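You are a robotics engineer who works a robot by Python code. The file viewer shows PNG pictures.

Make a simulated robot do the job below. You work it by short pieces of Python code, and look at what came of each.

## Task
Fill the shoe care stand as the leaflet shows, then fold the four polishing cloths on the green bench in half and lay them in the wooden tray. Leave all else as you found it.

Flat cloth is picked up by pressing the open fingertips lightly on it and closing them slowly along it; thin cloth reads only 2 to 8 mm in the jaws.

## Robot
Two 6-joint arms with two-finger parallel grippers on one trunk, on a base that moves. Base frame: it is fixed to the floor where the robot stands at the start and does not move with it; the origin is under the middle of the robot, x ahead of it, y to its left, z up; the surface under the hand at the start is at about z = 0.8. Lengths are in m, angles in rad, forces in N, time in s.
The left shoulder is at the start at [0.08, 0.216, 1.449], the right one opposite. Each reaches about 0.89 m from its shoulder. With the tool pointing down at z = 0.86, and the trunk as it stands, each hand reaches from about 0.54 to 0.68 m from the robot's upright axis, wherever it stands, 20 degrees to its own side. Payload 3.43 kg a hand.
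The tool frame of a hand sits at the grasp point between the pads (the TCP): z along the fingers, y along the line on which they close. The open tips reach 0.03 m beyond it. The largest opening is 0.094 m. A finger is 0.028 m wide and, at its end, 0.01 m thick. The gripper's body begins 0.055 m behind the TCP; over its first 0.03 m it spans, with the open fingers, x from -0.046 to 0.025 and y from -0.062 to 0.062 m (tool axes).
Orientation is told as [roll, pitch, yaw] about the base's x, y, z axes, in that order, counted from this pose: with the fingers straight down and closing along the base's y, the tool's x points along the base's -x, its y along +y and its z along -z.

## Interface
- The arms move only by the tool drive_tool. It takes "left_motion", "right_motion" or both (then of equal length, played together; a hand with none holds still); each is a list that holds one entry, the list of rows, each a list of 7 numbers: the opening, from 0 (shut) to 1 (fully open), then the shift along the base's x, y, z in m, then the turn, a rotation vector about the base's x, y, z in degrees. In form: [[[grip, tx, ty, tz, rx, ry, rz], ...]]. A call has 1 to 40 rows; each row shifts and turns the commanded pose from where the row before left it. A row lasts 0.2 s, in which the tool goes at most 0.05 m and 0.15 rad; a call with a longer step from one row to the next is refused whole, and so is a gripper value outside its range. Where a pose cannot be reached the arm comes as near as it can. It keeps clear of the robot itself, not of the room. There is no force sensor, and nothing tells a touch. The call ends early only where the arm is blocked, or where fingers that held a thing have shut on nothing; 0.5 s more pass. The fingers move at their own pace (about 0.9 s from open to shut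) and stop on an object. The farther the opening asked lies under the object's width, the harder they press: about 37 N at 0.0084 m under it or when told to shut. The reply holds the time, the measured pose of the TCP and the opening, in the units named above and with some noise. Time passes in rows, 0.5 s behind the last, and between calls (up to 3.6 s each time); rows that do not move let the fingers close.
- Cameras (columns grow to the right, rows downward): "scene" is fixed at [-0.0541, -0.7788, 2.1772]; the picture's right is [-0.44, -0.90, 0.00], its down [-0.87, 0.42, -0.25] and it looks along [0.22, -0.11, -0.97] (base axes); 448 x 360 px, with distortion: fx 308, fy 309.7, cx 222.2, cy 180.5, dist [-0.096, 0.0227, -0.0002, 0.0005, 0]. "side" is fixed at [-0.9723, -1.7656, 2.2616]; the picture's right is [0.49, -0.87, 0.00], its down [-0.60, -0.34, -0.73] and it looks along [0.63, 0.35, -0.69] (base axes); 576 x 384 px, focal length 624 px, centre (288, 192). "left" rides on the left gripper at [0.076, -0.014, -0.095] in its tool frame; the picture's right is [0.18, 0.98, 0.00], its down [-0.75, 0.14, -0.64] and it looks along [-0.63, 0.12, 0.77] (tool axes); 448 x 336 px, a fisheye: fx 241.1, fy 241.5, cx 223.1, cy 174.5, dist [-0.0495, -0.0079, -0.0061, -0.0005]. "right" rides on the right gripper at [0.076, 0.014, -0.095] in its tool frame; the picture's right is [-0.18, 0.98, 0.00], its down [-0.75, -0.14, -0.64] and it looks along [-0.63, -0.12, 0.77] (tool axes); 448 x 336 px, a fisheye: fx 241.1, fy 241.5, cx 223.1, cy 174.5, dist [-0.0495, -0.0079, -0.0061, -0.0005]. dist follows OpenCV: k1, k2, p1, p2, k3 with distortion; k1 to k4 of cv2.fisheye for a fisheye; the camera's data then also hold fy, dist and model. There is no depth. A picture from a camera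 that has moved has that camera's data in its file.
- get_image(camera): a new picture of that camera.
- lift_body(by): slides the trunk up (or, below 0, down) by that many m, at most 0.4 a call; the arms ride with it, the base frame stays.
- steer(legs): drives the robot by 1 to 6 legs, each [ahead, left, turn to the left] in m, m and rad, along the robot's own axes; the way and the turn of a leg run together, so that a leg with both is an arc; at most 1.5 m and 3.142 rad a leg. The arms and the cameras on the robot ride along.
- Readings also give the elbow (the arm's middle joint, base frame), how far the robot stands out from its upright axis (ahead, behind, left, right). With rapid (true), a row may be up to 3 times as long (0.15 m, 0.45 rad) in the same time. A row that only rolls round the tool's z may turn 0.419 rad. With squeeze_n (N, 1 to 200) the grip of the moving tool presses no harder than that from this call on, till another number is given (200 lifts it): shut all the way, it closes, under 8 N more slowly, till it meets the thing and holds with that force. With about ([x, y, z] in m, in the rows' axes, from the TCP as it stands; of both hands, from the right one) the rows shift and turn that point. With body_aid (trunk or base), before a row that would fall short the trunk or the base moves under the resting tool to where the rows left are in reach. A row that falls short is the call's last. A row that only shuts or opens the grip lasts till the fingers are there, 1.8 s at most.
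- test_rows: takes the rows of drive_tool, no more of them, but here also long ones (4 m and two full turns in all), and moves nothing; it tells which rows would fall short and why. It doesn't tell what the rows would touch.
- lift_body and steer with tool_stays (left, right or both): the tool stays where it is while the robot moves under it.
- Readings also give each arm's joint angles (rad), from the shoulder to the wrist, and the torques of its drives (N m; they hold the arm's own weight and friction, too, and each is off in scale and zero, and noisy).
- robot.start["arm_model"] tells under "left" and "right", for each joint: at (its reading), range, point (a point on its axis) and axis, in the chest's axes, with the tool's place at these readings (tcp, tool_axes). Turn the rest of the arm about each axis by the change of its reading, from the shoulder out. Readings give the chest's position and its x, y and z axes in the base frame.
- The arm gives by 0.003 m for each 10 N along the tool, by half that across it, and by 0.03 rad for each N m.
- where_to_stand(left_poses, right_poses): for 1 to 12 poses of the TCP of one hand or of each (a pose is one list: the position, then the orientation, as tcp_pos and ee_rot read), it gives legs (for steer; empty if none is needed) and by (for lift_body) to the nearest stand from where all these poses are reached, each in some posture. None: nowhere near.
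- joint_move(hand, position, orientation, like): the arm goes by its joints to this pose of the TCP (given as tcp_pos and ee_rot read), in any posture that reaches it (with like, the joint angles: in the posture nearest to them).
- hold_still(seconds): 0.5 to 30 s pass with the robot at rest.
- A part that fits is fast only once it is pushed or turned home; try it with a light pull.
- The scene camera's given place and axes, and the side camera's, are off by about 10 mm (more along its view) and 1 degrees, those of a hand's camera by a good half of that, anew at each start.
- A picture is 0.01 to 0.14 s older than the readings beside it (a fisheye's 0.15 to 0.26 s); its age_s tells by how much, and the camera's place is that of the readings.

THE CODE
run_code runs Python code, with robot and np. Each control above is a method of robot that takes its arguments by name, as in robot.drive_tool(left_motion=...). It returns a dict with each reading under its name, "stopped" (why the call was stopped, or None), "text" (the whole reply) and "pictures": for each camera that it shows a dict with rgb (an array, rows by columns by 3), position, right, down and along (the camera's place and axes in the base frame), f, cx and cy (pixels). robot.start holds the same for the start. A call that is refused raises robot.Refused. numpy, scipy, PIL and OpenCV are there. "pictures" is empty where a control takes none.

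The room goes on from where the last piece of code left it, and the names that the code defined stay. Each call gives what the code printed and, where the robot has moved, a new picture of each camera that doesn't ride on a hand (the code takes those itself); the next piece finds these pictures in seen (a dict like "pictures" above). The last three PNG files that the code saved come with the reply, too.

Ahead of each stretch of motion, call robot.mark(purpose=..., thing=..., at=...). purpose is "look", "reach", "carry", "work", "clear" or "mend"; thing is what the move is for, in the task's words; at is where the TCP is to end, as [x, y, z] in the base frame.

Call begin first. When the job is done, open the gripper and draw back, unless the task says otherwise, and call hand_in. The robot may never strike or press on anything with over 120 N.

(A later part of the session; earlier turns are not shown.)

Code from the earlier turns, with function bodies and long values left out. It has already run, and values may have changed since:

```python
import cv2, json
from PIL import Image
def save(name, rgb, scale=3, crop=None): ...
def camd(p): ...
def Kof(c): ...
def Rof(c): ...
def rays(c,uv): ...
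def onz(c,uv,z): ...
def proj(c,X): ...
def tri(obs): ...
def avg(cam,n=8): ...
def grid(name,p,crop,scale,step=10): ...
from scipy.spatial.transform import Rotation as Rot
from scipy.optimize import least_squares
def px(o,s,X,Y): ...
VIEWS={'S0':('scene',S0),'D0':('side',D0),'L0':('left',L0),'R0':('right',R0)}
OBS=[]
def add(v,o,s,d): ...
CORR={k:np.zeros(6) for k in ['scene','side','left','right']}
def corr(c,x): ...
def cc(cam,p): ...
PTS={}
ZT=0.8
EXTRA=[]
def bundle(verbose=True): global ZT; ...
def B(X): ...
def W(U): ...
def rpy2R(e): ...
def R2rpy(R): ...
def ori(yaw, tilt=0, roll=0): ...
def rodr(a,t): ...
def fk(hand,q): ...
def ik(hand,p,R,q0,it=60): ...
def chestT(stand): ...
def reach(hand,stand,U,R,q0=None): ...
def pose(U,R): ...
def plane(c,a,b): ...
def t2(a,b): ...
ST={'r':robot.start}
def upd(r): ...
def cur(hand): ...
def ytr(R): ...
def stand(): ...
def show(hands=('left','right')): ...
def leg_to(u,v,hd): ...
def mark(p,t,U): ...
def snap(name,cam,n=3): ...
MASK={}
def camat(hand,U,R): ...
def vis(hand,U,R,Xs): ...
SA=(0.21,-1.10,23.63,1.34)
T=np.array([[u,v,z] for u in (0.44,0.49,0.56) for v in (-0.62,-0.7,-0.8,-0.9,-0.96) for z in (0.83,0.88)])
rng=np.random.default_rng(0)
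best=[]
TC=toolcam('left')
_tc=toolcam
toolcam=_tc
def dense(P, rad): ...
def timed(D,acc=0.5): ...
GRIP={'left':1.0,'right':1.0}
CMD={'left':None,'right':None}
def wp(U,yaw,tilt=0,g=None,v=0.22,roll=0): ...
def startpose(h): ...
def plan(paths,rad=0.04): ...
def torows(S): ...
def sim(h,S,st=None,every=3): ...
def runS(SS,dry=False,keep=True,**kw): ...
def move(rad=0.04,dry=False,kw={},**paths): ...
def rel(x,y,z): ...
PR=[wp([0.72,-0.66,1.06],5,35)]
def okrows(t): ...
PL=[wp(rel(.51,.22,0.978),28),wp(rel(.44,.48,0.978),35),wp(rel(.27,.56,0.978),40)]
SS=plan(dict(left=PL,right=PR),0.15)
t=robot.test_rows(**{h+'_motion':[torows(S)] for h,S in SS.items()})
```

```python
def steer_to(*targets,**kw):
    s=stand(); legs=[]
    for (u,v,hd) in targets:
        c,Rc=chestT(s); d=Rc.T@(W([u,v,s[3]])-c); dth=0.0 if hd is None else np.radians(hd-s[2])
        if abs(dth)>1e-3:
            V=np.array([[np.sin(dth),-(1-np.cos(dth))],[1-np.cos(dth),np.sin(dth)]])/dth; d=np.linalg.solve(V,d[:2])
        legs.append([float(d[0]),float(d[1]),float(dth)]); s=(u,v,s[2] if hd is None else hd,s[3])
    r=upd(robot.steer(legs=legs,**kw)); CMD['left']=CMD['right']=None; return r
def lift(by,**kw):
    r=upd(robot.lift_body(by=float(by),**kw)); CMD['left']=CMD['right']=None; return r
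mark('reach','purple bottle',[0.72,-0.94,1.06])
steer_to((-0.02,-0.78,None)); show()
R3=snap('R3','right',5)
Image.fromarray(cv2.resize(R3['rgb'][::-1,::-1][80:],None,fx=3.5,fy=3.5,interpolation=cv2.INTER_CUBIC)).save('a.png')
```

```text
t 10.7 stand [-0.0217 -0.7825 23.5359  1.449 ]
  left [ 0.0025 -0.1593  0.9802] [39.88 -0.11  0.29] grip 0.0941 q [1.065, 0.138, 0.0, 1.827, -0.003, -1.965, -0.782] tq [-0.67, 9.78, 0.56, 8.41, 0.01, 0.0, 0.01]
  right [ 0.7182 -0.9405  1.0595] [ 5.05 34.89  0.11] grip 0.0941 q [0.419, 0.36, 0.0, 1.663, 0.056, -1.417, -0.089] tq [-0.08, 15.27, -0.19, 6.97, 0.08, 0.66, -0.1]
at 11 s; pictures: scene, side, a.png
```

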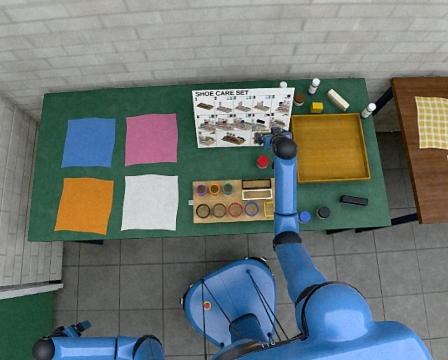

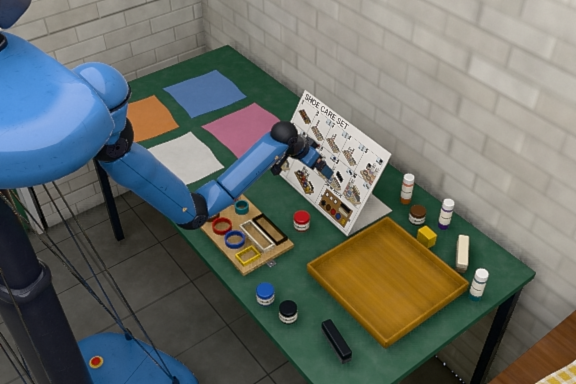

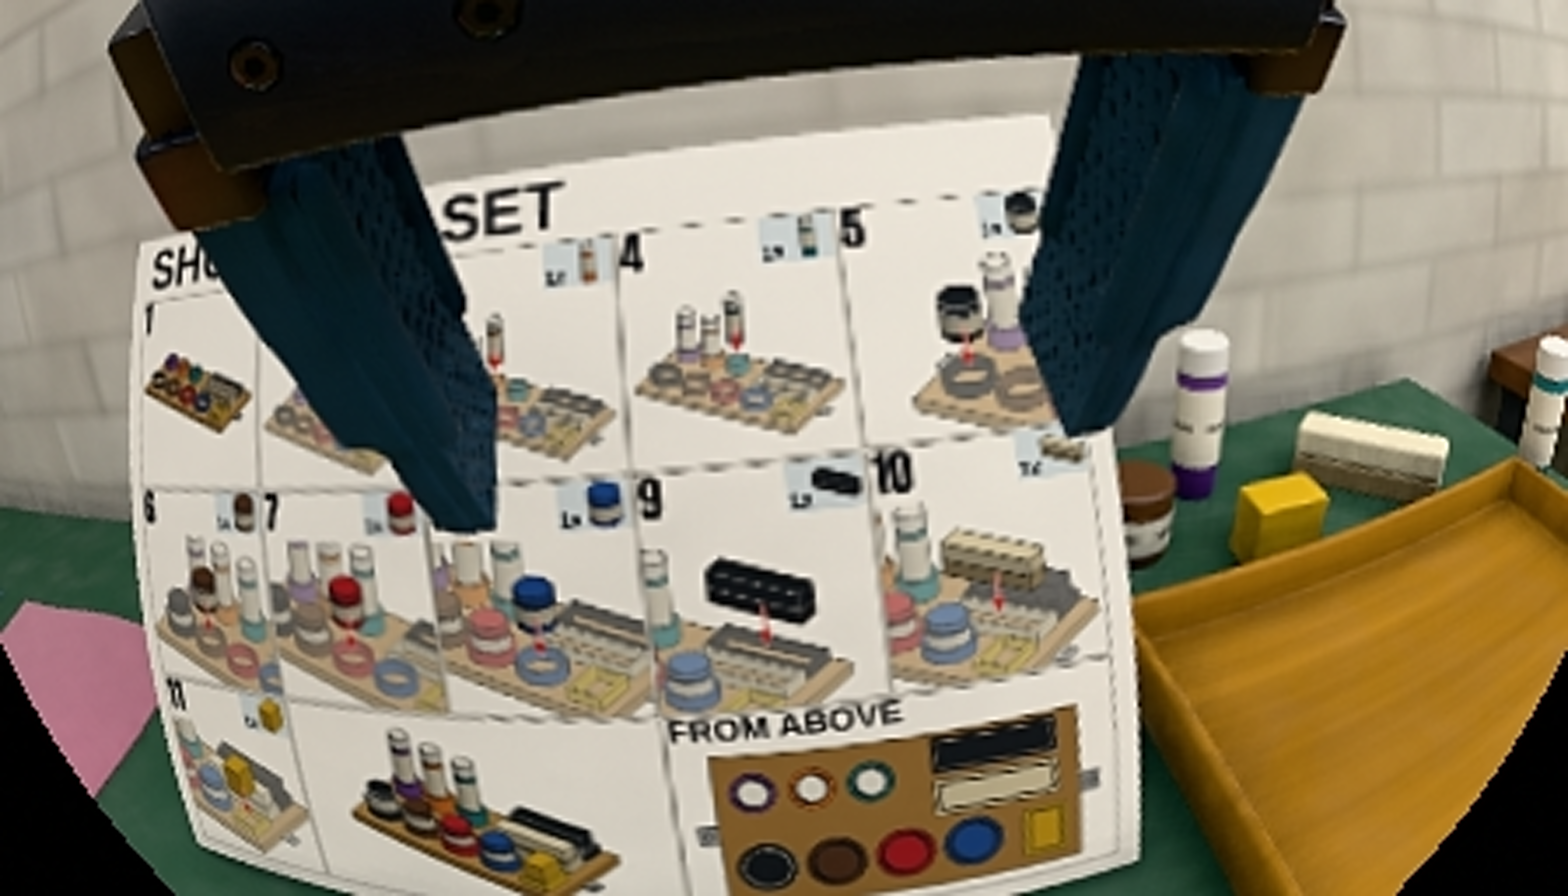

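```python
def addf(v,d,s=3.5,top=80):
    for n,(X,Y) in d.items(): OBS.append((v,n,(447-(X/s-.5),335-top-(Y/s-.5))))
addf('R2',dict(lTL=(673,150),lTR=(1472,105),lBR=(1545,648),t_bFL=(28,510),t_blFL=(14,591),t_blFR=(167,636),t_pFL=(217,645),t_pFR=(560,658)))
addf('R3',dict(lTL=(139,242),lTR=(1049,114),lBR=(1141,860),lBL=(197,846),t_pFR=(30,602),t_bFR=(1409,377),trFL=(1134,599),trFR=(1518,457),cpu=(1204,337),jbrown=(1138,473)))
bundle()
mark('reach','purple bottle',[0.945,-1.26,1.06])
steer_to((0.03,-1.0,None),(0.205,-1.10,None)); show()
def view(name,p,file='a.png'):
    Image.fromarray(cv2.resize(p['rgb'][::-1,::-1][80:],None,fx=3.5,fy=3.5,interpolation=cv2.INTER_CUBIC)).save(file)
view('R4',snap('R4','right'))
```

```text
S0 48 rms 0.23 []
D0 43 rms 0.18 []
L0 4 rms 0.28 []
R0 10 rms 0.2 []
R1 15 rms 0.38 [('lBR', [-0.1, -1.4])]
L1 10 rms 0.26 []
R2 8 rms 0.65 [('lBR', [-0.5, 2.1])]
R3 10 rms 10.41 [('lTL', [1.3, -0.4]), ('lTR', [1.5, 0.7]), ('t_pFR', [-45.6, -8.7]), ('trFL', [2.2, 0.7])]
{'scene': array([-0.0074, -0.0068, -0.0063,  0.0102,  0.001 , -0.0122]), 'side': array([-0.0036, -0.0032, -0.0006,  0.0055,  0.0021, -0.0109]), 'left': array([ 0.0044, -0.0043,  0.0072,  0.0041, -0.0002, -0.0065]), 'right': array([-0.0003, -0.0063,  0.0048,  0.0075, -0.0032,  0.0045])} ZT 0.7963328927873718
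t 14.5 stand [ 0.2051 -1.0982 23.4385  1.449 ]
  left [ 0.2301 -0.476   0.9788] [39.77 -0.17  0.17] grip 0.0941 q [1.063, 0.14, 0.0, 1.827, -0.003, -1.967, -0.782] tq [-0.8, 9.32, 0.82, 8.18, -0.04, 0.02, 0.0]
  right [ 0.9445 -1.2582  1.0591] [ 5.05 34.78  0.  ] grip 0.0941 q [0.419, 0.36, 0.0, 1.663, 0.054, -1.417, -0.089] tq [0.42, 15.59, -0.23, 6.96, 0.09, 0.6, -0.12]
at 14 s; pictures: scene, side, a.png
```

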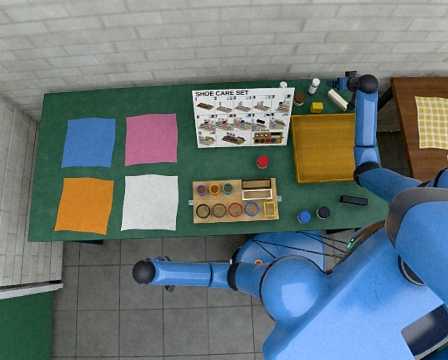

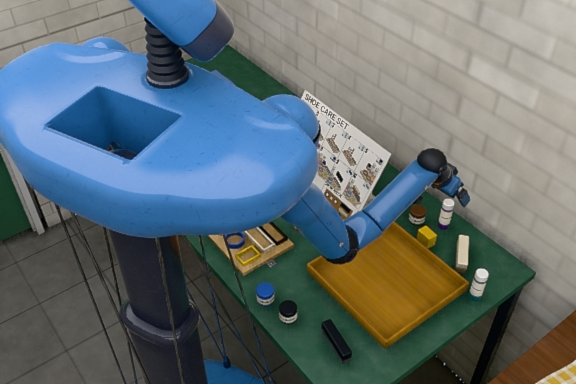

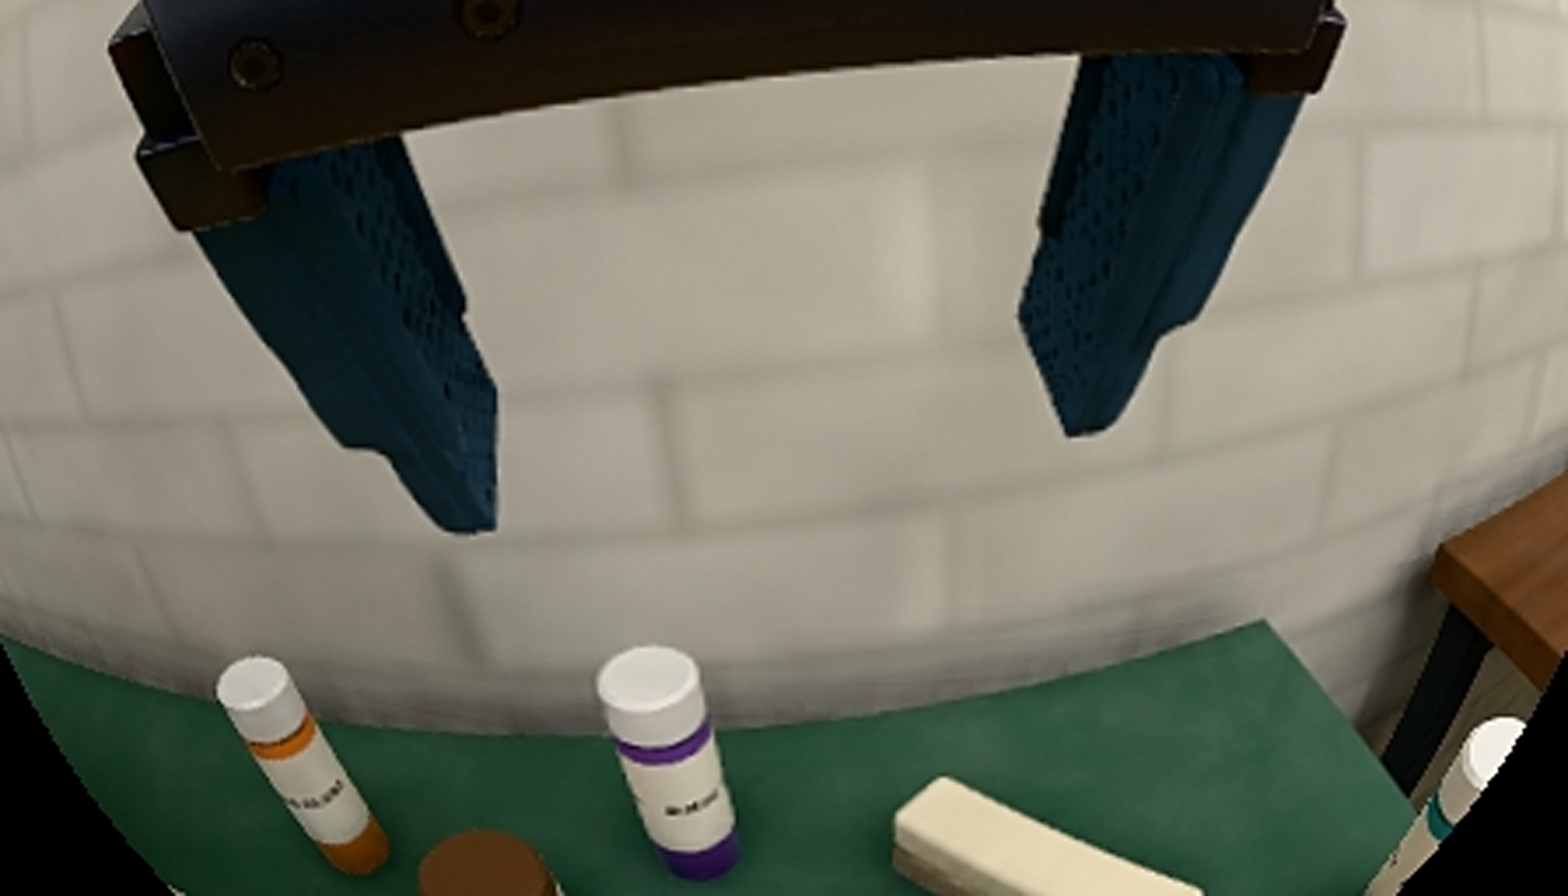

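```python
OBS[:]=[(v,('t_pFL' if (v,n)==('R3','t_pFR') else n),uv) for v,n,uv in OBS if (v,n) not in [('R3','trFL')]]
addf('R4',dict(cor=(252,683),cpu=(648,678),t_bFR=(1265,619)))
bundle()
for n in PTS:
    if n[0] in 'Hscj': print(n,B(PTS[n]))
for cam,tips in [('right',[(499,459),(549,582),(1072,366),(1072,503)]),('left',[(485,361),(486,497),(1058,452),(1008,578)])]:
    c=toolcam(cam); print(cam,c['position'],onz(c,[px((0,0),3.5,*t) for t in tips],0.03))
print(ST['r']['chest axes'])
```

```text
S0 48 rms 0.18 []
D0 43 rms 0.18 []
L0 4 rms 0.27 []
R0 10 rms 0.23 []
R1 15 rms 0.36 []
L1 10 rms 0.26 []
R2 8 rms 0.58 [('lBR', [-0.3, 2.0])]
R3 9 rms 1.01 [('lTR', [2.3, 0.6]), ('lBR', [1.8, -0.8]), ('t_pFL', [2.0, 0.7])]
R4 3 rms 0.71 [('t_bFR', [-1.7, 0.4])]
{'scene': array([-0.0043, -0.0059, -0.006 ,  0.0071,  0.0039, -0.0117]), 'side': array([-0.0035, -0.0032,  0.0026,  0.0038,  0.0014, -0.0091]), 'left': array([ 0.0035, -0.0015,  0.0078,  0.0054,  0.0001, -0.0058]), 'right': array([-0.0011, -0.0029,  0.0054,  0.0082, -0.0054,  0.0039])} ZT 0.7978132801019867
cor [ 1.0295 -1.0453  0.9039]
cpu [ 1.039  -1.2037  0.9059]
cte [ 0.9018 -1.4502  0.9059]
jblack [ 0.4334 -1.1783  0.8453]
jblue [ 0.4184 -1.0902  0.8458]
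jbrown [ 0.9877 -1.1344  0.8495]
jred [ 0.6809 -0.9253  0.8434]
sFL [ 0.6072 -0.6001  0.8117]
sFR [ 0.607  -0.9812  0.8109]
sNL [ 0.4181 -0.5994  0.8119]
sNR [ 0.4182 -0.9818  0.8089]
Hb [ 0.4683 -0.8595  0.8286]
Hbr [ 0.4677 -0.7162  0.8302]
Hk [ 0.468  -0.645   0.8294]
Hor [ 0.5631 -0.6994  0.8359]
Hpu [ 0.5638 -0.6391  0.8362]
Hr [ 0.4673 -0.7878  0.8304]
Hte [ 0.5637 -0.759   0.8341]
right [ 0.0748  0.013  -0.088 ] [[ 0.0177 -0.0452  0.03  ]
 [-0.009  -0.0454  0.03  ]
 [ 0.0178  0.0492  0.03  ]
 [-0.0086  0.0493  0.03  ]]
left [ 0.0736 -0.0103 -0.0883] [[ 0.0178 -0.047   0.03  ]
 [-0.0081 -0.0469  0.03  ]
 [ 0.0175  0.0471  0.03  ]
 [-0.0096  0.0473  0.03  ]]
[[1.0, -0.004, -0.0009], [0.004, 1.0, 0.0012], [0.0009, -0.0012, 1.0]]
at 14 s; pictures: none, as the robot has not moved
```

```python
from scipy.sparse import lil_matrix
VC={}
def cv(v):
    cam,p=VIEWS[v]; c=corr(p,CORR[cam])
    return corr(c,VC[v]) if v in VC else c
def bundle(verbose=True,sp=0.0008,sr=0.002):
    global ZT
    names=sorted({n for _,n,_ in OBS}); names=[n for n in names if n.startswith('t_') or sum(1 for o in OBS if o[1]==n)>1]
    X0=[]
    for n in names:
        ob=[(cv(v),uv) for v,m,uv in OBS if m==n]
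        X0.append(PTS[n] if n in PTS else (onz(ob[0][0],ob[0][1],0.8)[0] if n.startswith('t_') else tri(ob)[0]))
    cams=list(CORR); idx={n:i for i,n in enumerate(names)}
    byv={v:[(idx[n],uv) for w,n,uv in OBS if w==v and n in idx] for v in VIEWS}; byv={v:l for v,l in byv.items() if l}
    hv=[v for v in byv if VIEWS[v][0] in('left','right')]; o=25+6*len(hv)
    tm=np.array([n.startswith('t_') for n in names])
    def res(x,split=False):
        X=x[o:].reshape(-1,3); out=[];d={}
        for v,l in byv.items():
            cam,p=VIEWS[v]; k=cams.index(cam); y=x[6*k:6*k+6]
            if v in hv: j=25+6*hv.index(v); y=y+x[j:j+6]
            e=proj(corr(p,y),X[[i for i,_ in l]])-np.array([uv for _,uv in l]); d[v]=e
            out.append(e.ravel()/(0.25 if cam in('scene','side') else 0.45))
        for k,cam in enumerate(cams):
            s=np.array([.008,.008,.014,.012,.012,.012]) if k<2 else np.array([.0035,.0035,.0035,.007,.007,.007])
            out.append(x[6*k:6*k+6]/s)
        out.append((x[25:o].reshape(-1,6)/np.array([sp]*3+[sr]*3)).ravel())
        out.append((X[tm,2]-x[24])/0.0007); out.append([(x[24]-.8)/.02])
        for f in EXTRA: out.append(f({c:x[6*k:6*k+6] for k,c in enumerate(cams)},dict(zip(names,X)),x[24]))
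        return d if split else np.concatenate(out)
    x0=np.r_[np.concatenate([CORR[c] for c in cams]),ZT,np.concatenate([VC.get(v,np.zeros(6)) for v in hv]),np.ravel(X0)]
    s=least_squares(res,x0,loss='soft_l1',f_scale=2,x_scale=0.01,ftol=1e-5)
    for k,c in enumerate(cams): CORR[c]=s.x[6*k:6*k+6]
    for j,v in enumerate(hv): VC[v]=s.x[25+6*j:31+6*j]
    ZT=s.x[24]
    for n,X in zip(names,s.x[o:].reshape(-1,3)): PTS[n]=X
    if verbose:
        for v,e in res(s.x,True).items():
            print(v,len(e),'rms',np.sqrt((e**2).mean()).round(2),(np.r_[B(VC[v][:3]@Rof(VIEWS[v][1])),VC[v][3:]]*1000).round(1) if v in hv else '',[(names[byv[v][i][0]],e[i].round(1).tolist()) for i in range(len(e)) if np.abs(e[i]).max()>1.2])
        sd=np.sqrt(np.diag(np.linalg.inv(s.jac.T@s.jac)))
        print({k:(v*1000).round(1).tolist() for k,v in CORR.items()},'ZT',round(ZT,4),'+-',sd[24].round(4),'sd right',(sd[18:24]*1000).round(1),'cost',round(s.cost,1))
bundle(sp=0.004,sr=0.004)
bundle()
for n in PTS:
    if n[0] in 'Hscj': print(n,B(PTS[n]))
```

```text
S0 48 rms 0.14  []
D0 43 rms 0.14  []
L0 4 rms 0.22 [-0.8  1.2 -3.   0.4  0.6  1. ] []
R0 10 rms 0.21 [-1.4 -1.6 -2.1 -0.5  1.9  1.7] []
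R1 15 rms 0.2 [-0.4 -3.2 -1.6 -0.6  0.2 -2.3] []
L1 10 rms 0.3 [ 0.1  0.4 -0.3  1.3 -0.2 -1.4] []
R2 8 rms 0.32 [ 1.7 -2.3  0.6  2.5 -1.9  0.9] []
R3 9 rms 0.41 [ 0.8  3.3  2.1  0.1 -2.9  0.3] []
R4 3 rms 0.09 [-0.1  0.7  2.9  0.9  1.1  1.3] []
{'scene': [-0.6, -3.5, -7.9, 4.8, 4.7, -9.5], 'side': [-5.8, -3.6, 2.1, 2.8, 0.1, -5.4], 'left': [1.3, -1.4, 2.1, 5.6, 1.3, -1.4], 'right': [-1.5, 1.0, 1.4, 7.8, -4.8, 6.3]} ZT 0.802 +- 0.0032 sd right [2.8 2.6 2.7 3.4 3.  2.4] cost 54.6
S0 48 rms 0.14  []
D0 43 rms 0.15  []
L0 4 rms 0.25 [ 0.   0.5 -0.4  0.4 -0.7 -0.1] []
R0 10 rms 0.21 [-0.1 -0.  -0.6 -0.7  0.6  0.9] []
R1 15 rms 0.21 [-0.  -1.6 -0.4 -0.9  1.7 -1.7] []
L1 10 rms 0.29 [ 0.1 -0.3  0.1  0.1  0.8 -0.2] []
R2 8 rms 0.39 [ 0.5 -0.4  0.1  1.4 -0.1  0.8] []
R3 9 rms 0.42 [-0.1  2.4  0.6  0.2 -4.1 -0.4] []
R4 3 rms 0.22 [-0.2  0.1  0.6  0.7  0.5  0.7] []
{'scene': [-1.4, -5.0, -7.3, 4.3, 5.5, -11.0], 'side': [-5.4, -2.4, 1.9, 2.2, -0.6, -6.6], 'left': [2.3, -0.2, 7.5, 8.1, 0.5, -3.8], 'right': [-0.9, 0.3, 5.6, 9.1, -4.4, 5.2]} ZT 0.7991 +- 0.0022 sd right [2.3 1.7 2.  2.9 1.9 1.4] cost 69.9
cor [ 1.0317 -1.0455  0.9069]
cpu [ 1.0428 -1.2036  0.9079]
cte [ 0.9046 -1.4504  0.9087]
jblack [ 0.436 -1.179  0.847]
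jblue [ 0.4209 -1.091   0.8474]
jbrown [ 0.992  -1.1333  0.8509]
jred [ 0.6833 -0.9259  0.8458]
sFL [ 0.61   -0.6013  0.8132]
sFR [ 0.6091 -0.9823  0.8135]
sNL [ 0.4208 -0.6004  0.8127]
sNR [ 0.4205 -0.9829  0.8109]
Hb [ 0.4705 -0.8607  0.8308]
Hbr [ 0.4701 -0.7177  0.8323]
Hk [ 0.4704 -0.6459  0.831 ]
Hor [ 0.5652 -0.701   0.8381]
Hpu [ 0.5664 -0.6404  0.8377]
Hr [ 0.4696 -0.7892  0.8327]
Hte [ 0.5657 -0.7605  0.8365]
at 14 s; pictures: none, as the robot has not moved
```

```python
r=robot.get_image(camera='right'); print(r.keys(), r['text'])
Rb=avg('right',3); Ra=VIEWS['R4'][1]
print(camd(Ra));print(camd(Rb))
g=lambda p:cv2.cvtColor(p['rgb'],cv2.COLOR_RGB2GRAY)
pts=cv2.goodFeaturesToTrack(g(Ra)[:90],30,0.05,8)
p2,st,_=cv2.calcOpticalFlowPyrLK(g(Ra),g(Rb),pts,None,winSize=(11,11))
print(np.median((p2-pts).reshape(-1,2),0))
```

```text
dict_keys(['stopped', 'text', 'taken', 'pictures']) taken
{'position': array([ 0.2542, -1.4808,  1.0927]), 'right': array([0.4576, 0.8827, 0.1061]), 'down': array([ 0.1944, -0.2158,  0.9569]), 'along': array([ 0.8676, -0.4174, -0.2704]), 'f': 241.1, 'cx': 223.1, 'cy': 174.5, 'fy': 241.5, 'dist': array([-0.0495, -0.0079, -0.0061, -0.0005]), 'model': 'fisheye', 'age_s': 0.198}
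{'position': array([ 0.2542, -1.4808,  1.0927]), 'right': array([0.4576, 0.8827, 0.1061]), 'down': array([ 0.1944, -0.2158,  0.9569]), 'along': array([ 0.8676, -0.4174, -0.2704]), 'f': 241.1, 'cx': 223.1, 'cy': 174.5, 'fy': 241.5, 'dist': array([-0.0495, -0.0079, -0.0061, -0.0005]), 'model': 'fisheye', 'age_s': 0.198}
[ 0.0191 -0.0016]
at 14 s; pictures: none, as the robot has not moved
```

```python
mark('reach','purple bottle',[0.945,-1.258,0.95])
lift(-0.11); show()
view('R5',snap('R5','right'))
```

```text
t 16.4 stand [ 0.2031 -1.0971 23.4499  1.3392]
  left [ 0.2285 -0.4748  0.8684] [39.77 -0.17  0.11] grip 0.0941 q [1.063, 0.14, 0.0, 1.826, -0.003, -1.965, -0.78] tq [-0.66, 9.13, 0.43, 7.46, 0.0, 0.08, -0.01]
  right [ 0.9434 -1.257   0.9509] [ 5.05 34.89 -0.11] grip 0.0941 q [0.419, 0.361, 0.0, 1.663, 0.054, -1.419, -0.089] tq [0.24, 14.78, -0.27, 6.76, 0.01, 0.73, -0.1]
at 16 s; pictures: scene, side, a.png
```

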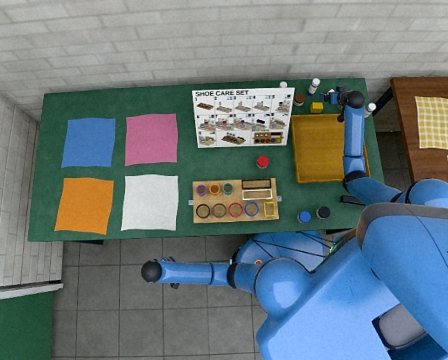

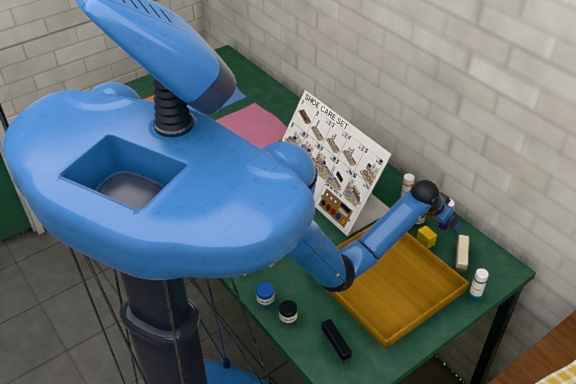

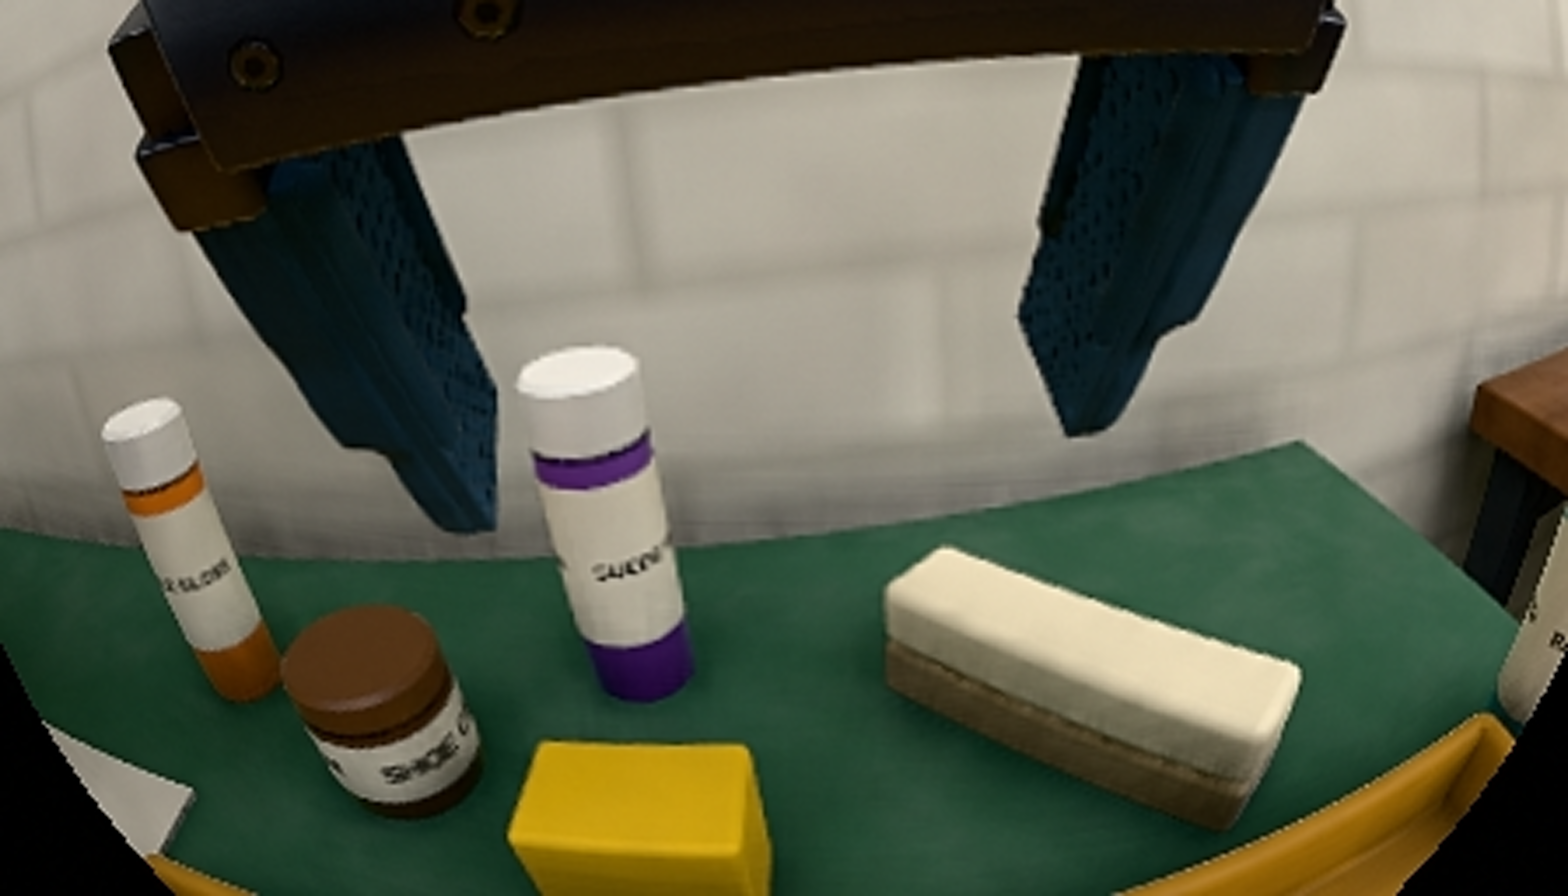

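```python
OBS[:]=[o for o in OBS if (o[0],o[1])!=('R3','jbrown')]
addf('R5',dict(cpu=(578,372),cor=(141,420),jbrown=(363,656),t_bFR=(1301,440),spFL=(538,742),spFR=(749,744),spNR=(744,848),spNL=(509,840)))
add('S0',(270,68),9,dict(spFL=(384,311),spFR=(473,311),spNR=(477,366),spNL=(386,366)))
add('D0',(295,160),6,dict(spFL=(785,394),spFR=(852,454),spNR=(806,476),spNL=(738,418)))
addf('R3',dict(spFL=(1238,486),spFR=(1303,474),spNR=(1329,497),spNL=(1262,511)))
bundle()
def uf(X,Y,s=3.5,top=80): return (447-(X/s-.5),335-top-(Y/s-.5))
def sil(c,L,Rr,ctr):
    # vertical cylinder from silhouette points on both sides: returns lateral offsets at the given centre's distance
    o=B(c['position']); out=[]
    for pts in (L,Rr):
        d=B(rays(c,pts))[:,:2]; d/=np.linalg.norm(d,axis=1,keepdims=True)
        out.append(d[:,0]*(ctr[1]-o[1])-d[:,1]*(ctr[0]-o[0]))
    return out
for n in ['cpu','cor','cte','jbrown','spFL','spFR','spNR','spNL','Hpu','Hor','Hte']: print(n,B(PTS[n]))
print(sil(cv('R5'),[uf(517,388),uf(535,470),uf(582,635),uf(600,680)],[uf(640,365),uf(653,445),uf(685,615),uf(694,665)],B(PTS['cpu'])))
print('jar',sil(cv('R5'),[uf(283,675),uf(345,790)],[uf(438,645),uf(482,750)],B(PTS['jbrown'])))
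c=cv('R1')
for n,pp in [('Hpu',[(988,603),(1084,602),(975,603),(1097,603)]),('Hte',[(665,537),(771,537),(650,537),(786,537)]),('Hr',[(598,248),(777,248),(580,248),(795,248)])]:
    X=onz(c,[px((0,0),3.5,*p) for p in pp],PTS[n][2]); print(n,np.linalg.norm(X[0]-X[1]),np.linalg.norm(X[2]-X[3]))
```

```text
S0 52 rms 0.14  []
D0 47 rms 0.15  []
L0 4 rms 0.24 [-0.1  0.4 -0.3  0.3 -0.7 -0.1] []
R0 10 rms 0.21 [-0.2 -0.1 -0.5 -0.9  0.8  1. ] []
R1 15 rms 0.21 [ 0.1 -1.4 -0.5 -0.7  1.9 -1.5] []
L1 10 rms 0.29 [ 0.2 -0.2  0.1  0.3  0.7 -0.2] []
R2 8 rms 0.39 [ 0.5 -0.3  0.2  1.5 -0.2  0.7] []
R3 12 rms 0.37 [ 0.2  2.7  0.6  0.5 -4.3 -0.5] []
R4 3 rms 0.17 [-0.1  0.4  0.7  0.9 -0.4  0. ] []
R5 8 rms 0.21 [-0.4 -0.6 -0.1 -0.6  0.7  0.5] []
{'scene': [-0.3, -5.2, -6.7, 4.0, 6.6, -10.2], 'side': [-4.1, -2.5, 3.3, 1.9, 0.1, -6.1], 'left': [2.3, 0.2, 7.1, 8.2, 0.1, -3.3], 'right': [-1.0, 0.8, 5.4, 9.3, -5.4, 5.4]} ZT 0.7998 +- 0.0021 sd right [2.3 1.6 1.9 2.7 1.8 1.4] cost 75.8
cpu [ 1.0433 -1.2028  0.9083]
cor [ 1.0315 -1.0446  0.9079]
cte [ 0.9056 -1.4492  0.9087]
jbrown [ 0.9964 -1.1316  0.846 ]
spFL [ 0.9675 -1.1909  0.8439]
spFR [ 0.9662 -1.2403  0.8414]
spNR [ 0.9338 -1.2384  0.8428]
spNL [ 0.9355 -1.1891  0.8438]
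Hpu [ 0.5667 -0.6401  0.8384]
Hor [ 0.5656 -0.7007  0.8387]
Hte [ 0.5661 -0.7602  0.8371]
[array([-0.0174, -0.0176, -0.0171, -0.0158]), array([0.0173, 0.0171, 0.0166, 0.0159])]
jar [array([-0.025 , -0.0265]), array([0.0235, 0.0228])]
Hpu 0.03837544843472766 0.04896586492928326
Hte 0.036363281904777604 0.0466984175443278
Hr 0.05221329245741905 0.06281801399322004
at 16 s; pictures: none, as the robot has not moved
```

```python
def hold(SS,n):
    return {h:np.vstack([S]+[S[-1:]]*n) for h,S in SS.items()}
def go(rad=0.04,settle=1,dry=False,kw={},**paths):
    ok=runS(hold(plan(paths,rad),settle),dry,**kw)
    if not dry: show(tuple(paths))
    return ok
def back(U,yaw,tilt,d): return np.array(U)-d*B(ori(yaw,tilt)[:,2])
G=np.array([1.0433,-1.2028,0.888])
mark('reach','purple bottle',G)
go(right=[wp([0.995,-1.212,0.935],10,28,0.85,0.15),wp(G,10,25,0.7,0.08)])
def circ(c,U,r,n=90):
    a=np.linspace(0,2*np.pi,n); return proj(c,W(np.c_[U[0]+r*np.cos(a),U[1]+r*np.sin(a),np.full(n,U[2])]))
def over(v,curves,file='a.png',s=3.5,top=80,crop=None):
    im=VIEWS[v][1]['rgb'][::-1,::-1]; x0,y0,x1,y1=crop or (0,top,448,336)
    im=cv2.resize(im[y0:y1,x0:x1],None,fx=s,fy=s,interpolation=cv2.INTER_CUBIC).copy()
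    for uv in curves:
        for X,Y in np.c_[(447-uv[:,0]-x0+.5)*s,(335-uv[:,1]-y0+.5)*s]: cv2.circle(im,(int(round(X)),int(round(Y))),1,(0,255,255),-1)
    Image.fromarray(im).save(file)
snap('R6','right'); c=cv('R6')
over('R6',[circ(c,[G[0],G[1],0.9083],0.017,40),circ(c,[G[0],G[1],0.7998],0.017,40)])
```

```text
t 18.7 stand [ 0.203  -1.097  23.4499  1.3391]
  right [ 1.0432 -1.203   0.8872] [ 9.97 25.1   0.11] grip 0.065 q [0.335, 0.77, 0.0, 0.817, 0.049, -1.152, -0.112] tq [0.55, 20.75, -0.3, 7.39, -0.01, 0.41, -0.1]
at 19 s; pictures: scene, side, a.png
```

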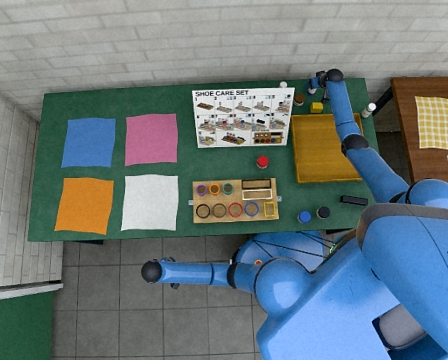

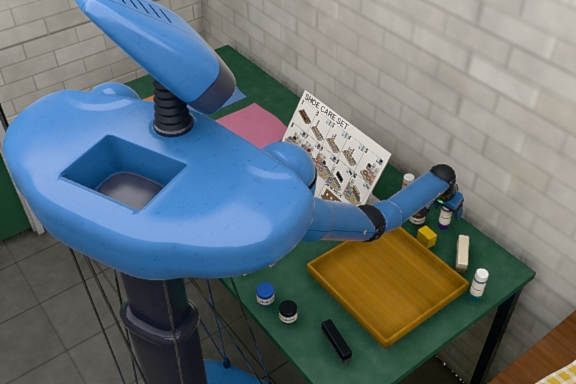

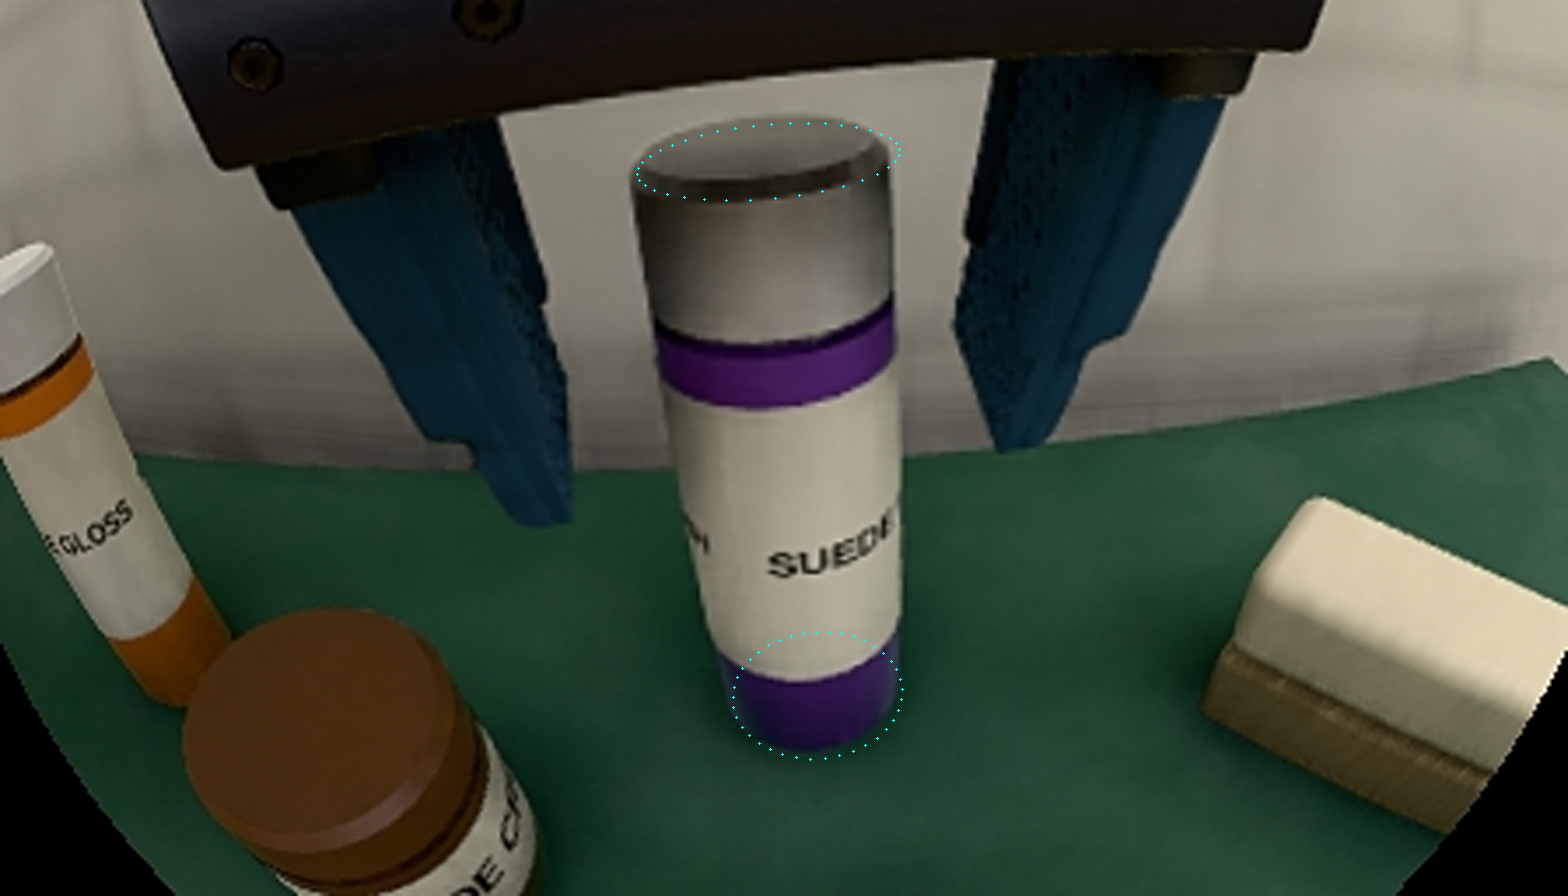

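```python
def grip(g,hands=('right',),**kw):
    r=upd(robot.drive_tool(**{h+'_motion':[[[g,0,0,0,0,0,0]]] for h in hands},**kw))
    for h in hands: GRIP[h]=g
    show(hands)
grip(0.0)
snap('R7','right'); c=cv('R7')
over('R7',[circ(c,[G[0],G[1],0.9083],0.017,40),circ(c,[G[0],G[1],0.7998],0.017,40)])
H=B(PTS['Hpu'])
PC=[wp([1.04,-1.203,0.965],10,25,v=0.15),wp([0.72,-1.16,0.965],35,25),wp([0.60,-0.92,0.965],68,25),wp([H[0],H[1],0.965],80,25),wp([H[0],H[1],0.936],80,25,v=0.06)]
go(right=PC,rad=[0.04,0.12,0.12,0.025,0],dry=True)
```

```text
t 20.3 stand [ 0.2034 -1.097  23.4499  1.3391]
  right [ 1.0428 -1.2037  0.8871] [ 9.97 25.1   0.11] grip 0.0372 q [0.337, 0.768, 0.0, 0.822, 0.049, -1.155, -0.112] tq [0.31, 22.38, -0.28, 7.22, -0.01, 0.63, -0.09]
26 rows every row is in reach
  0 [ 1.043 -1.203  0.888] [10. 25.  0.  0.] q [ 0.33  0.77  0.    0.82  0.05 -1.15 -0.11] e0.000 elb [ 0.64 -1.24  1.11] wr [ 0.96 -1.22  1.07]
  3 [ 1.028 -1.201  0.958] [11. 25.  0.  0.] q [ 0.33  0.72  0.    1.13  0.05 -1.42 -0.11] e0.000 elb [ 0.63 -1.24  1.09] wr [ 0.94 -1.22  1.14]
  6 [ 0.905 -1.185  0.965] [20.6 25.   0.   0. ] q [ 0.31  0.39  0.    1.72  0.11 -1.69 -0.22] e0.000 elb [ 0.53 -1.25  1.02] wr [ 0.82 -1.22  1.15]
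  9 [ 0.779 -1.161  0.965] [31.1 25.   0.   0. ] q [ 0.24  0.11  0.    2.13  0.16 -1.83 -0.3 ] e0.000 elb [ 0.44 -1.25  0.98] wr [ 0.71 -1.21  1.15]
  12 [ 0.682 -1.081  0.965] [45.8 25.   0.   0. ] q [-0.02 -0.05  0.    2.32  0.16 -1.85 -0.29] e0.000 elb [ 0.38 -1.26  0.98] wr [ 0.62 -1.14  1.15]
  15 [ 0.627 -0.966  0.965] [60.8 25.   0.   0. ] q [-0.38  0.02  0.    2.24  0.12 -1.83 -0.22] e0.000 elb [ 0.39 -1.23  0.98] wr [ 0.58 -1.04  1.15]
  18 [ 0.592 -0.843  0.965] [71. 25.  0.  0.] q [-0.62  0.22  0.    1.98  0.09 -1.77 -0.17] e0.000 elb [ 0.42 -1.16  0.99] wr [ 0.56 -0.92  1.15]
  21 [ 0.576 -0.716  0.965] [76.7 25.   0.   0. ] q [-0.77  0.49  0.    1.56  0.07 -1.62 -0.15] e0.000 elb [ 0.44 -1.08  1.04] wr [ 0.56 -0.8   1.15]
  24 [ 0.567 -0.64   0.946] [80. 25.  0.  0.] q [-0.82  0.67  0.    1.18  0.07 -1.42 -0.16] e0.000 elb [ 0.45 -1.02  1.08] wr [ 0.55 -0.73  1.13]
  26 [ 0.567 -0.64   0.936] [80. 25.  0.  0.] q [-0.82  0.67  0.    1.16  0.07 -1.39 -0.16] e0.000 elb [ 0.45 -1.02  1.08] wr [ 0.55 -0.73  1.12]
at 20 s; pictures: scene, side, a.png
```

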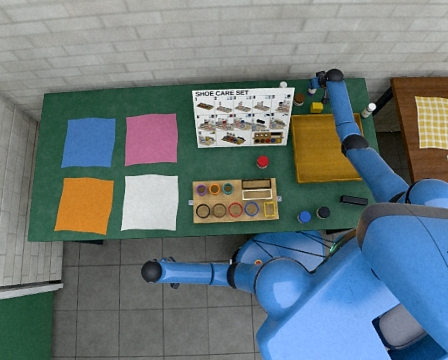

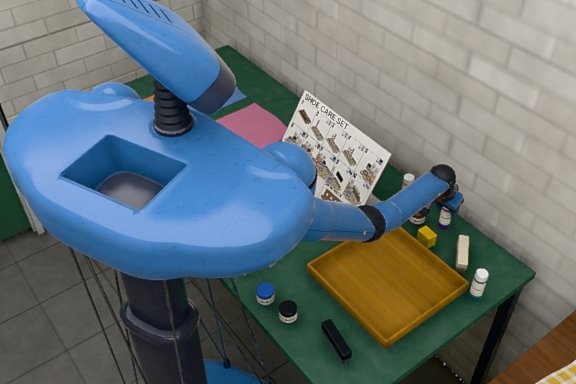

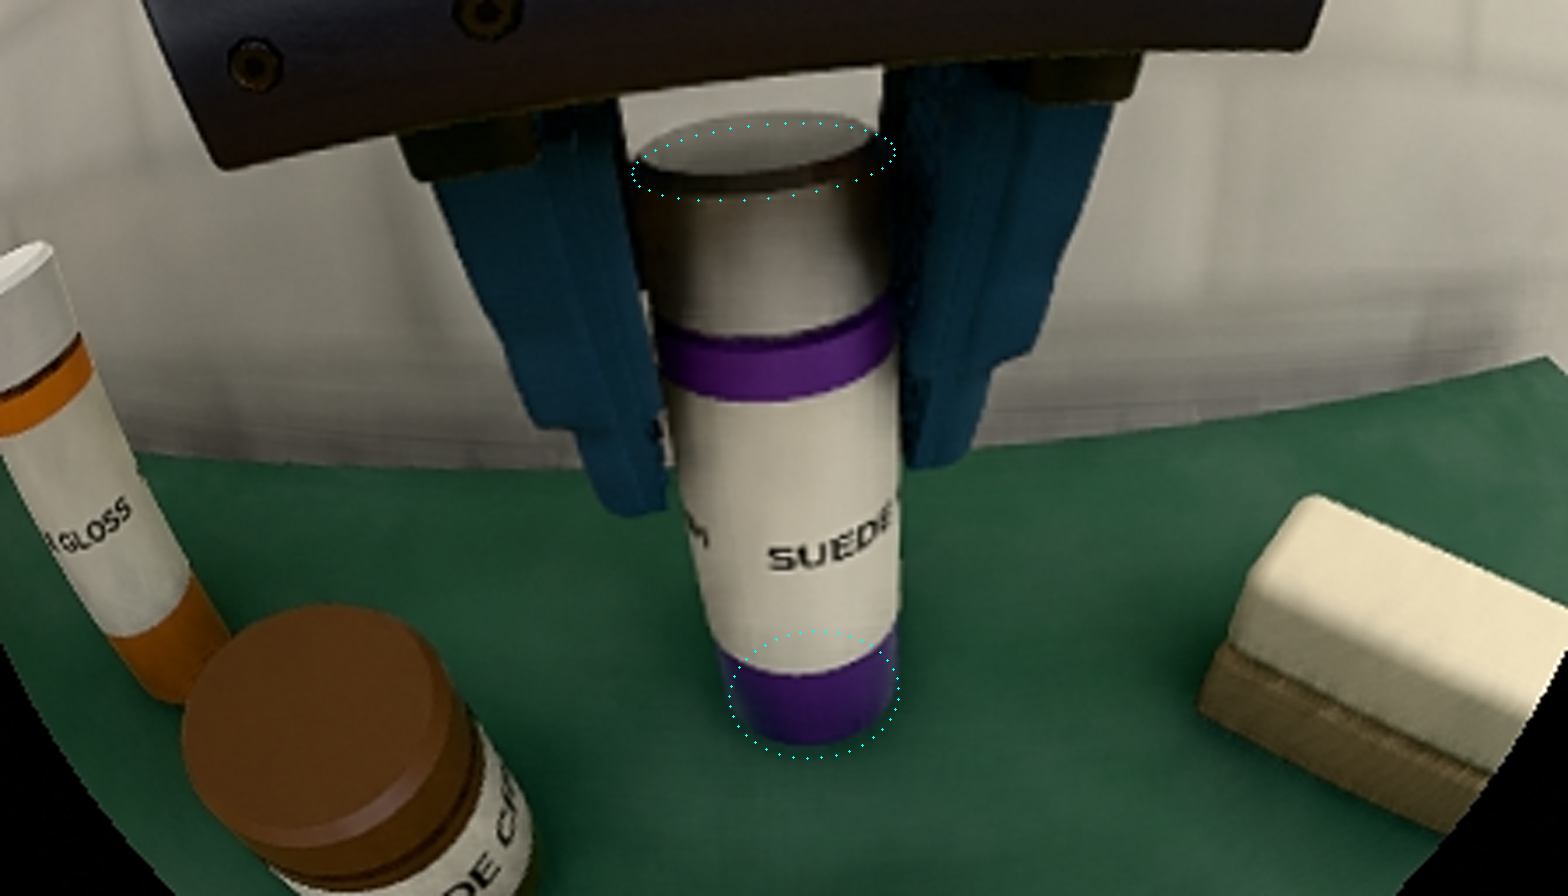

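```python
mark('carry','purple bottle',[H[0],H[1],0.90])
go(right=PC,rad=[0.04,0.12,0.12,0.025,0],settle=2)
snap('R8','right'); c=cv('R8'); p,R=cur('right')
over('R8',[circ(c,H,0.0185,40),circ(c,H,0.024,40),circ(c,p-[0,0,0.0875],0.017,20),circ(c,B(PTS['Hk']),0.0265,40),circ(c,B(PTS['Hor']),0.0185,40)])
```

```text
STOPPED: stopped in row 4 (right hand): the held thing left the tool; the commanded pose is now the measured one time: 21.8
left_tcp_pos: [0.0192, -0.5268, 0.8677]
left_ee_rot: [0.002, 0.003, 0.281]
left_grip_width: 0.0941
left_joint angles: [1.063, 0.14, 0.0, 1.826, -0.003, -1.965, -0.78]
left_joint torques: [-0.77, 9.35, 0.57, 7.84, -0.01, -0.04, -0.04]
left_elbow: [-0.131, -0.795, 0.986]
right_tcp_pos: [0.4297, -1.4959, 0.9637]
right_ee_rot: [0.002, -0.435, -0.173]
right_grip_width: 0.0
right_joint angles: [0.328, 0.62, 0.0, 1.335, 0.068, -1.524, -0.148]
right_joint torques: [0.67, 19.7, -0.21, 6.76, 0.1, 0.36, -0.14]
right_elbow: [0.052, -1.381, 1.066]
right joints allow a turn about the tool's z of: [3.142, -2.793]
trunk travel left (down, up): [-0.671, 0.169]
robot x, y, heading: [-0.2561, -1.0922, -0.007]
stands out: [0.71, 0.39, 0.62, 0.45]
chest position: [-0.2534, -1.0865, 1.3391]
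chest axes: [[1.0, -0.0038, -0.0008], [0.0038, 1.0, 0.0002], [0.0008, -0.0002, 1.0]]
stopped in row 4 (right hand): the held thing left the tool; the commanded pose is now the measured one
t 21.8 stand [ 0.2041 -1.0968 23.4499  1.3391]
  right [ 0.9941 -1.1976  0.9637] [13.76 24.92  0.11] grip 0.0 q [0.328, 0.62, 0.0, 1.335, 0.068, -1.524, -0.148] tq [0.67, 19.7, -0.21, 6.76, 0.1, 0.36, -0.14]
at 22 s; pictures: scene, side, a.png
```

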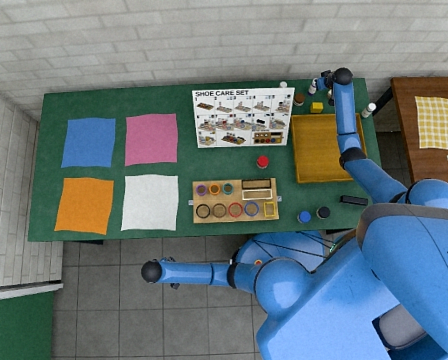

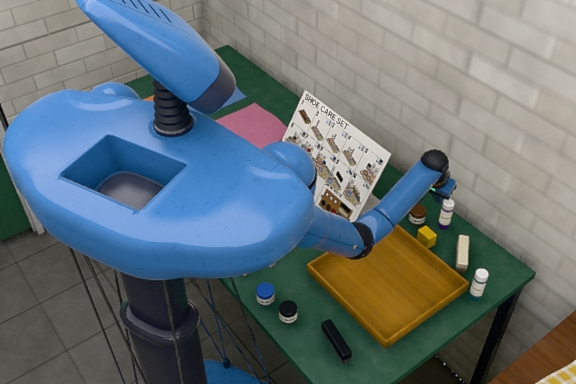

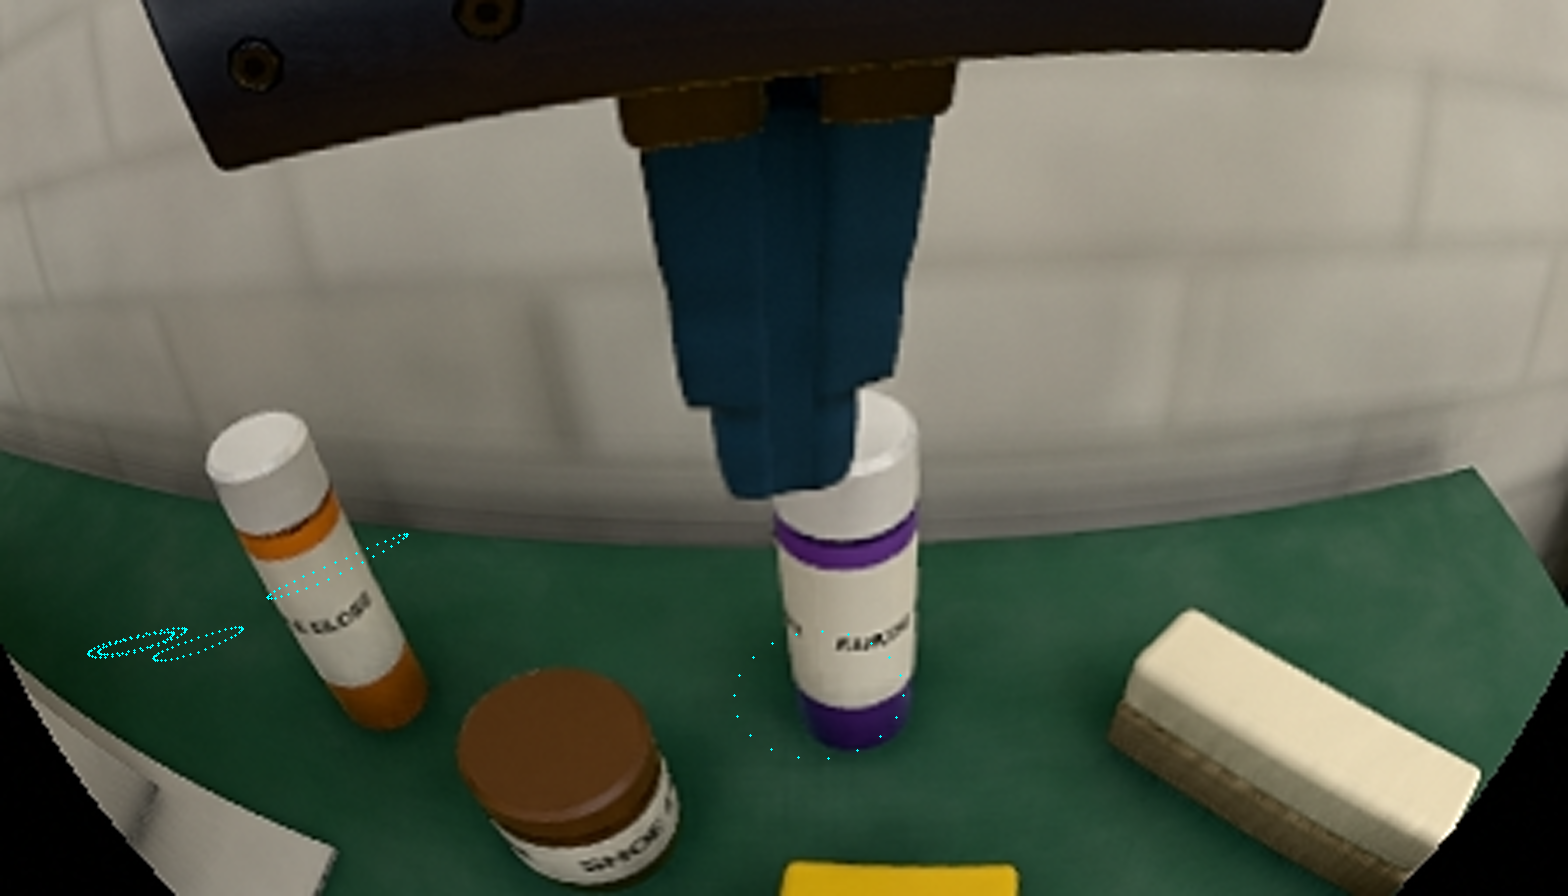

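```python
def zoom(v,crop,s,file,gam=0.55):
    im=VIEWS[v][1]['rgb'][::-1,::-1]; x0,y0,x1,y1=crop
    im=(255*(im[y0:y1,x0:x1]/255.)**gam).astype(np.uint8)
    Image.fromarray(cv2.resize(im,None,fx=s,fy=s,interpolation=cv2.INTER_CUBIC)).save(file)
zoom('R7',(130,85,320,250),7,'a.png')
zoom('R6',(110,85,330,250),6.5,'b.png')
snap('R8b','right'); c=cv('R8b')
over('R8b',[circ(c,[G[0],G[1],0.9083],0.017,40),circ(c,[G[0],G[1],0.7998],0.017,40)],'c.png')
tc=toolcam('right')
print('0.0372',onz(tc,[uf(667,508),uf(905,468)],0.03))
print('0.065',onz(tc,[uf(572,521),uf(568,380),uf(1000,452),uf(952,325)],0.03))
print('0',onz(tc,[uf(790,490)],0.03))
```

```text
0.0372 [[ 0.0133  0.0211  0.03  ]
 [ 0.013  -0.0176  0.03  ]]
0.065 [[ 0.0135  0.0365  0.03  ]
 [-0.0139  0.0361  0.03  ]
 [ 0.0135 -0.034   0.03  ]
 [-0.0137 -0.0337  0.03  ]]
0 [[0.0133 0.0014 0.03  ]]
at 22 s; pictures: a.png, b.png, c.png
```

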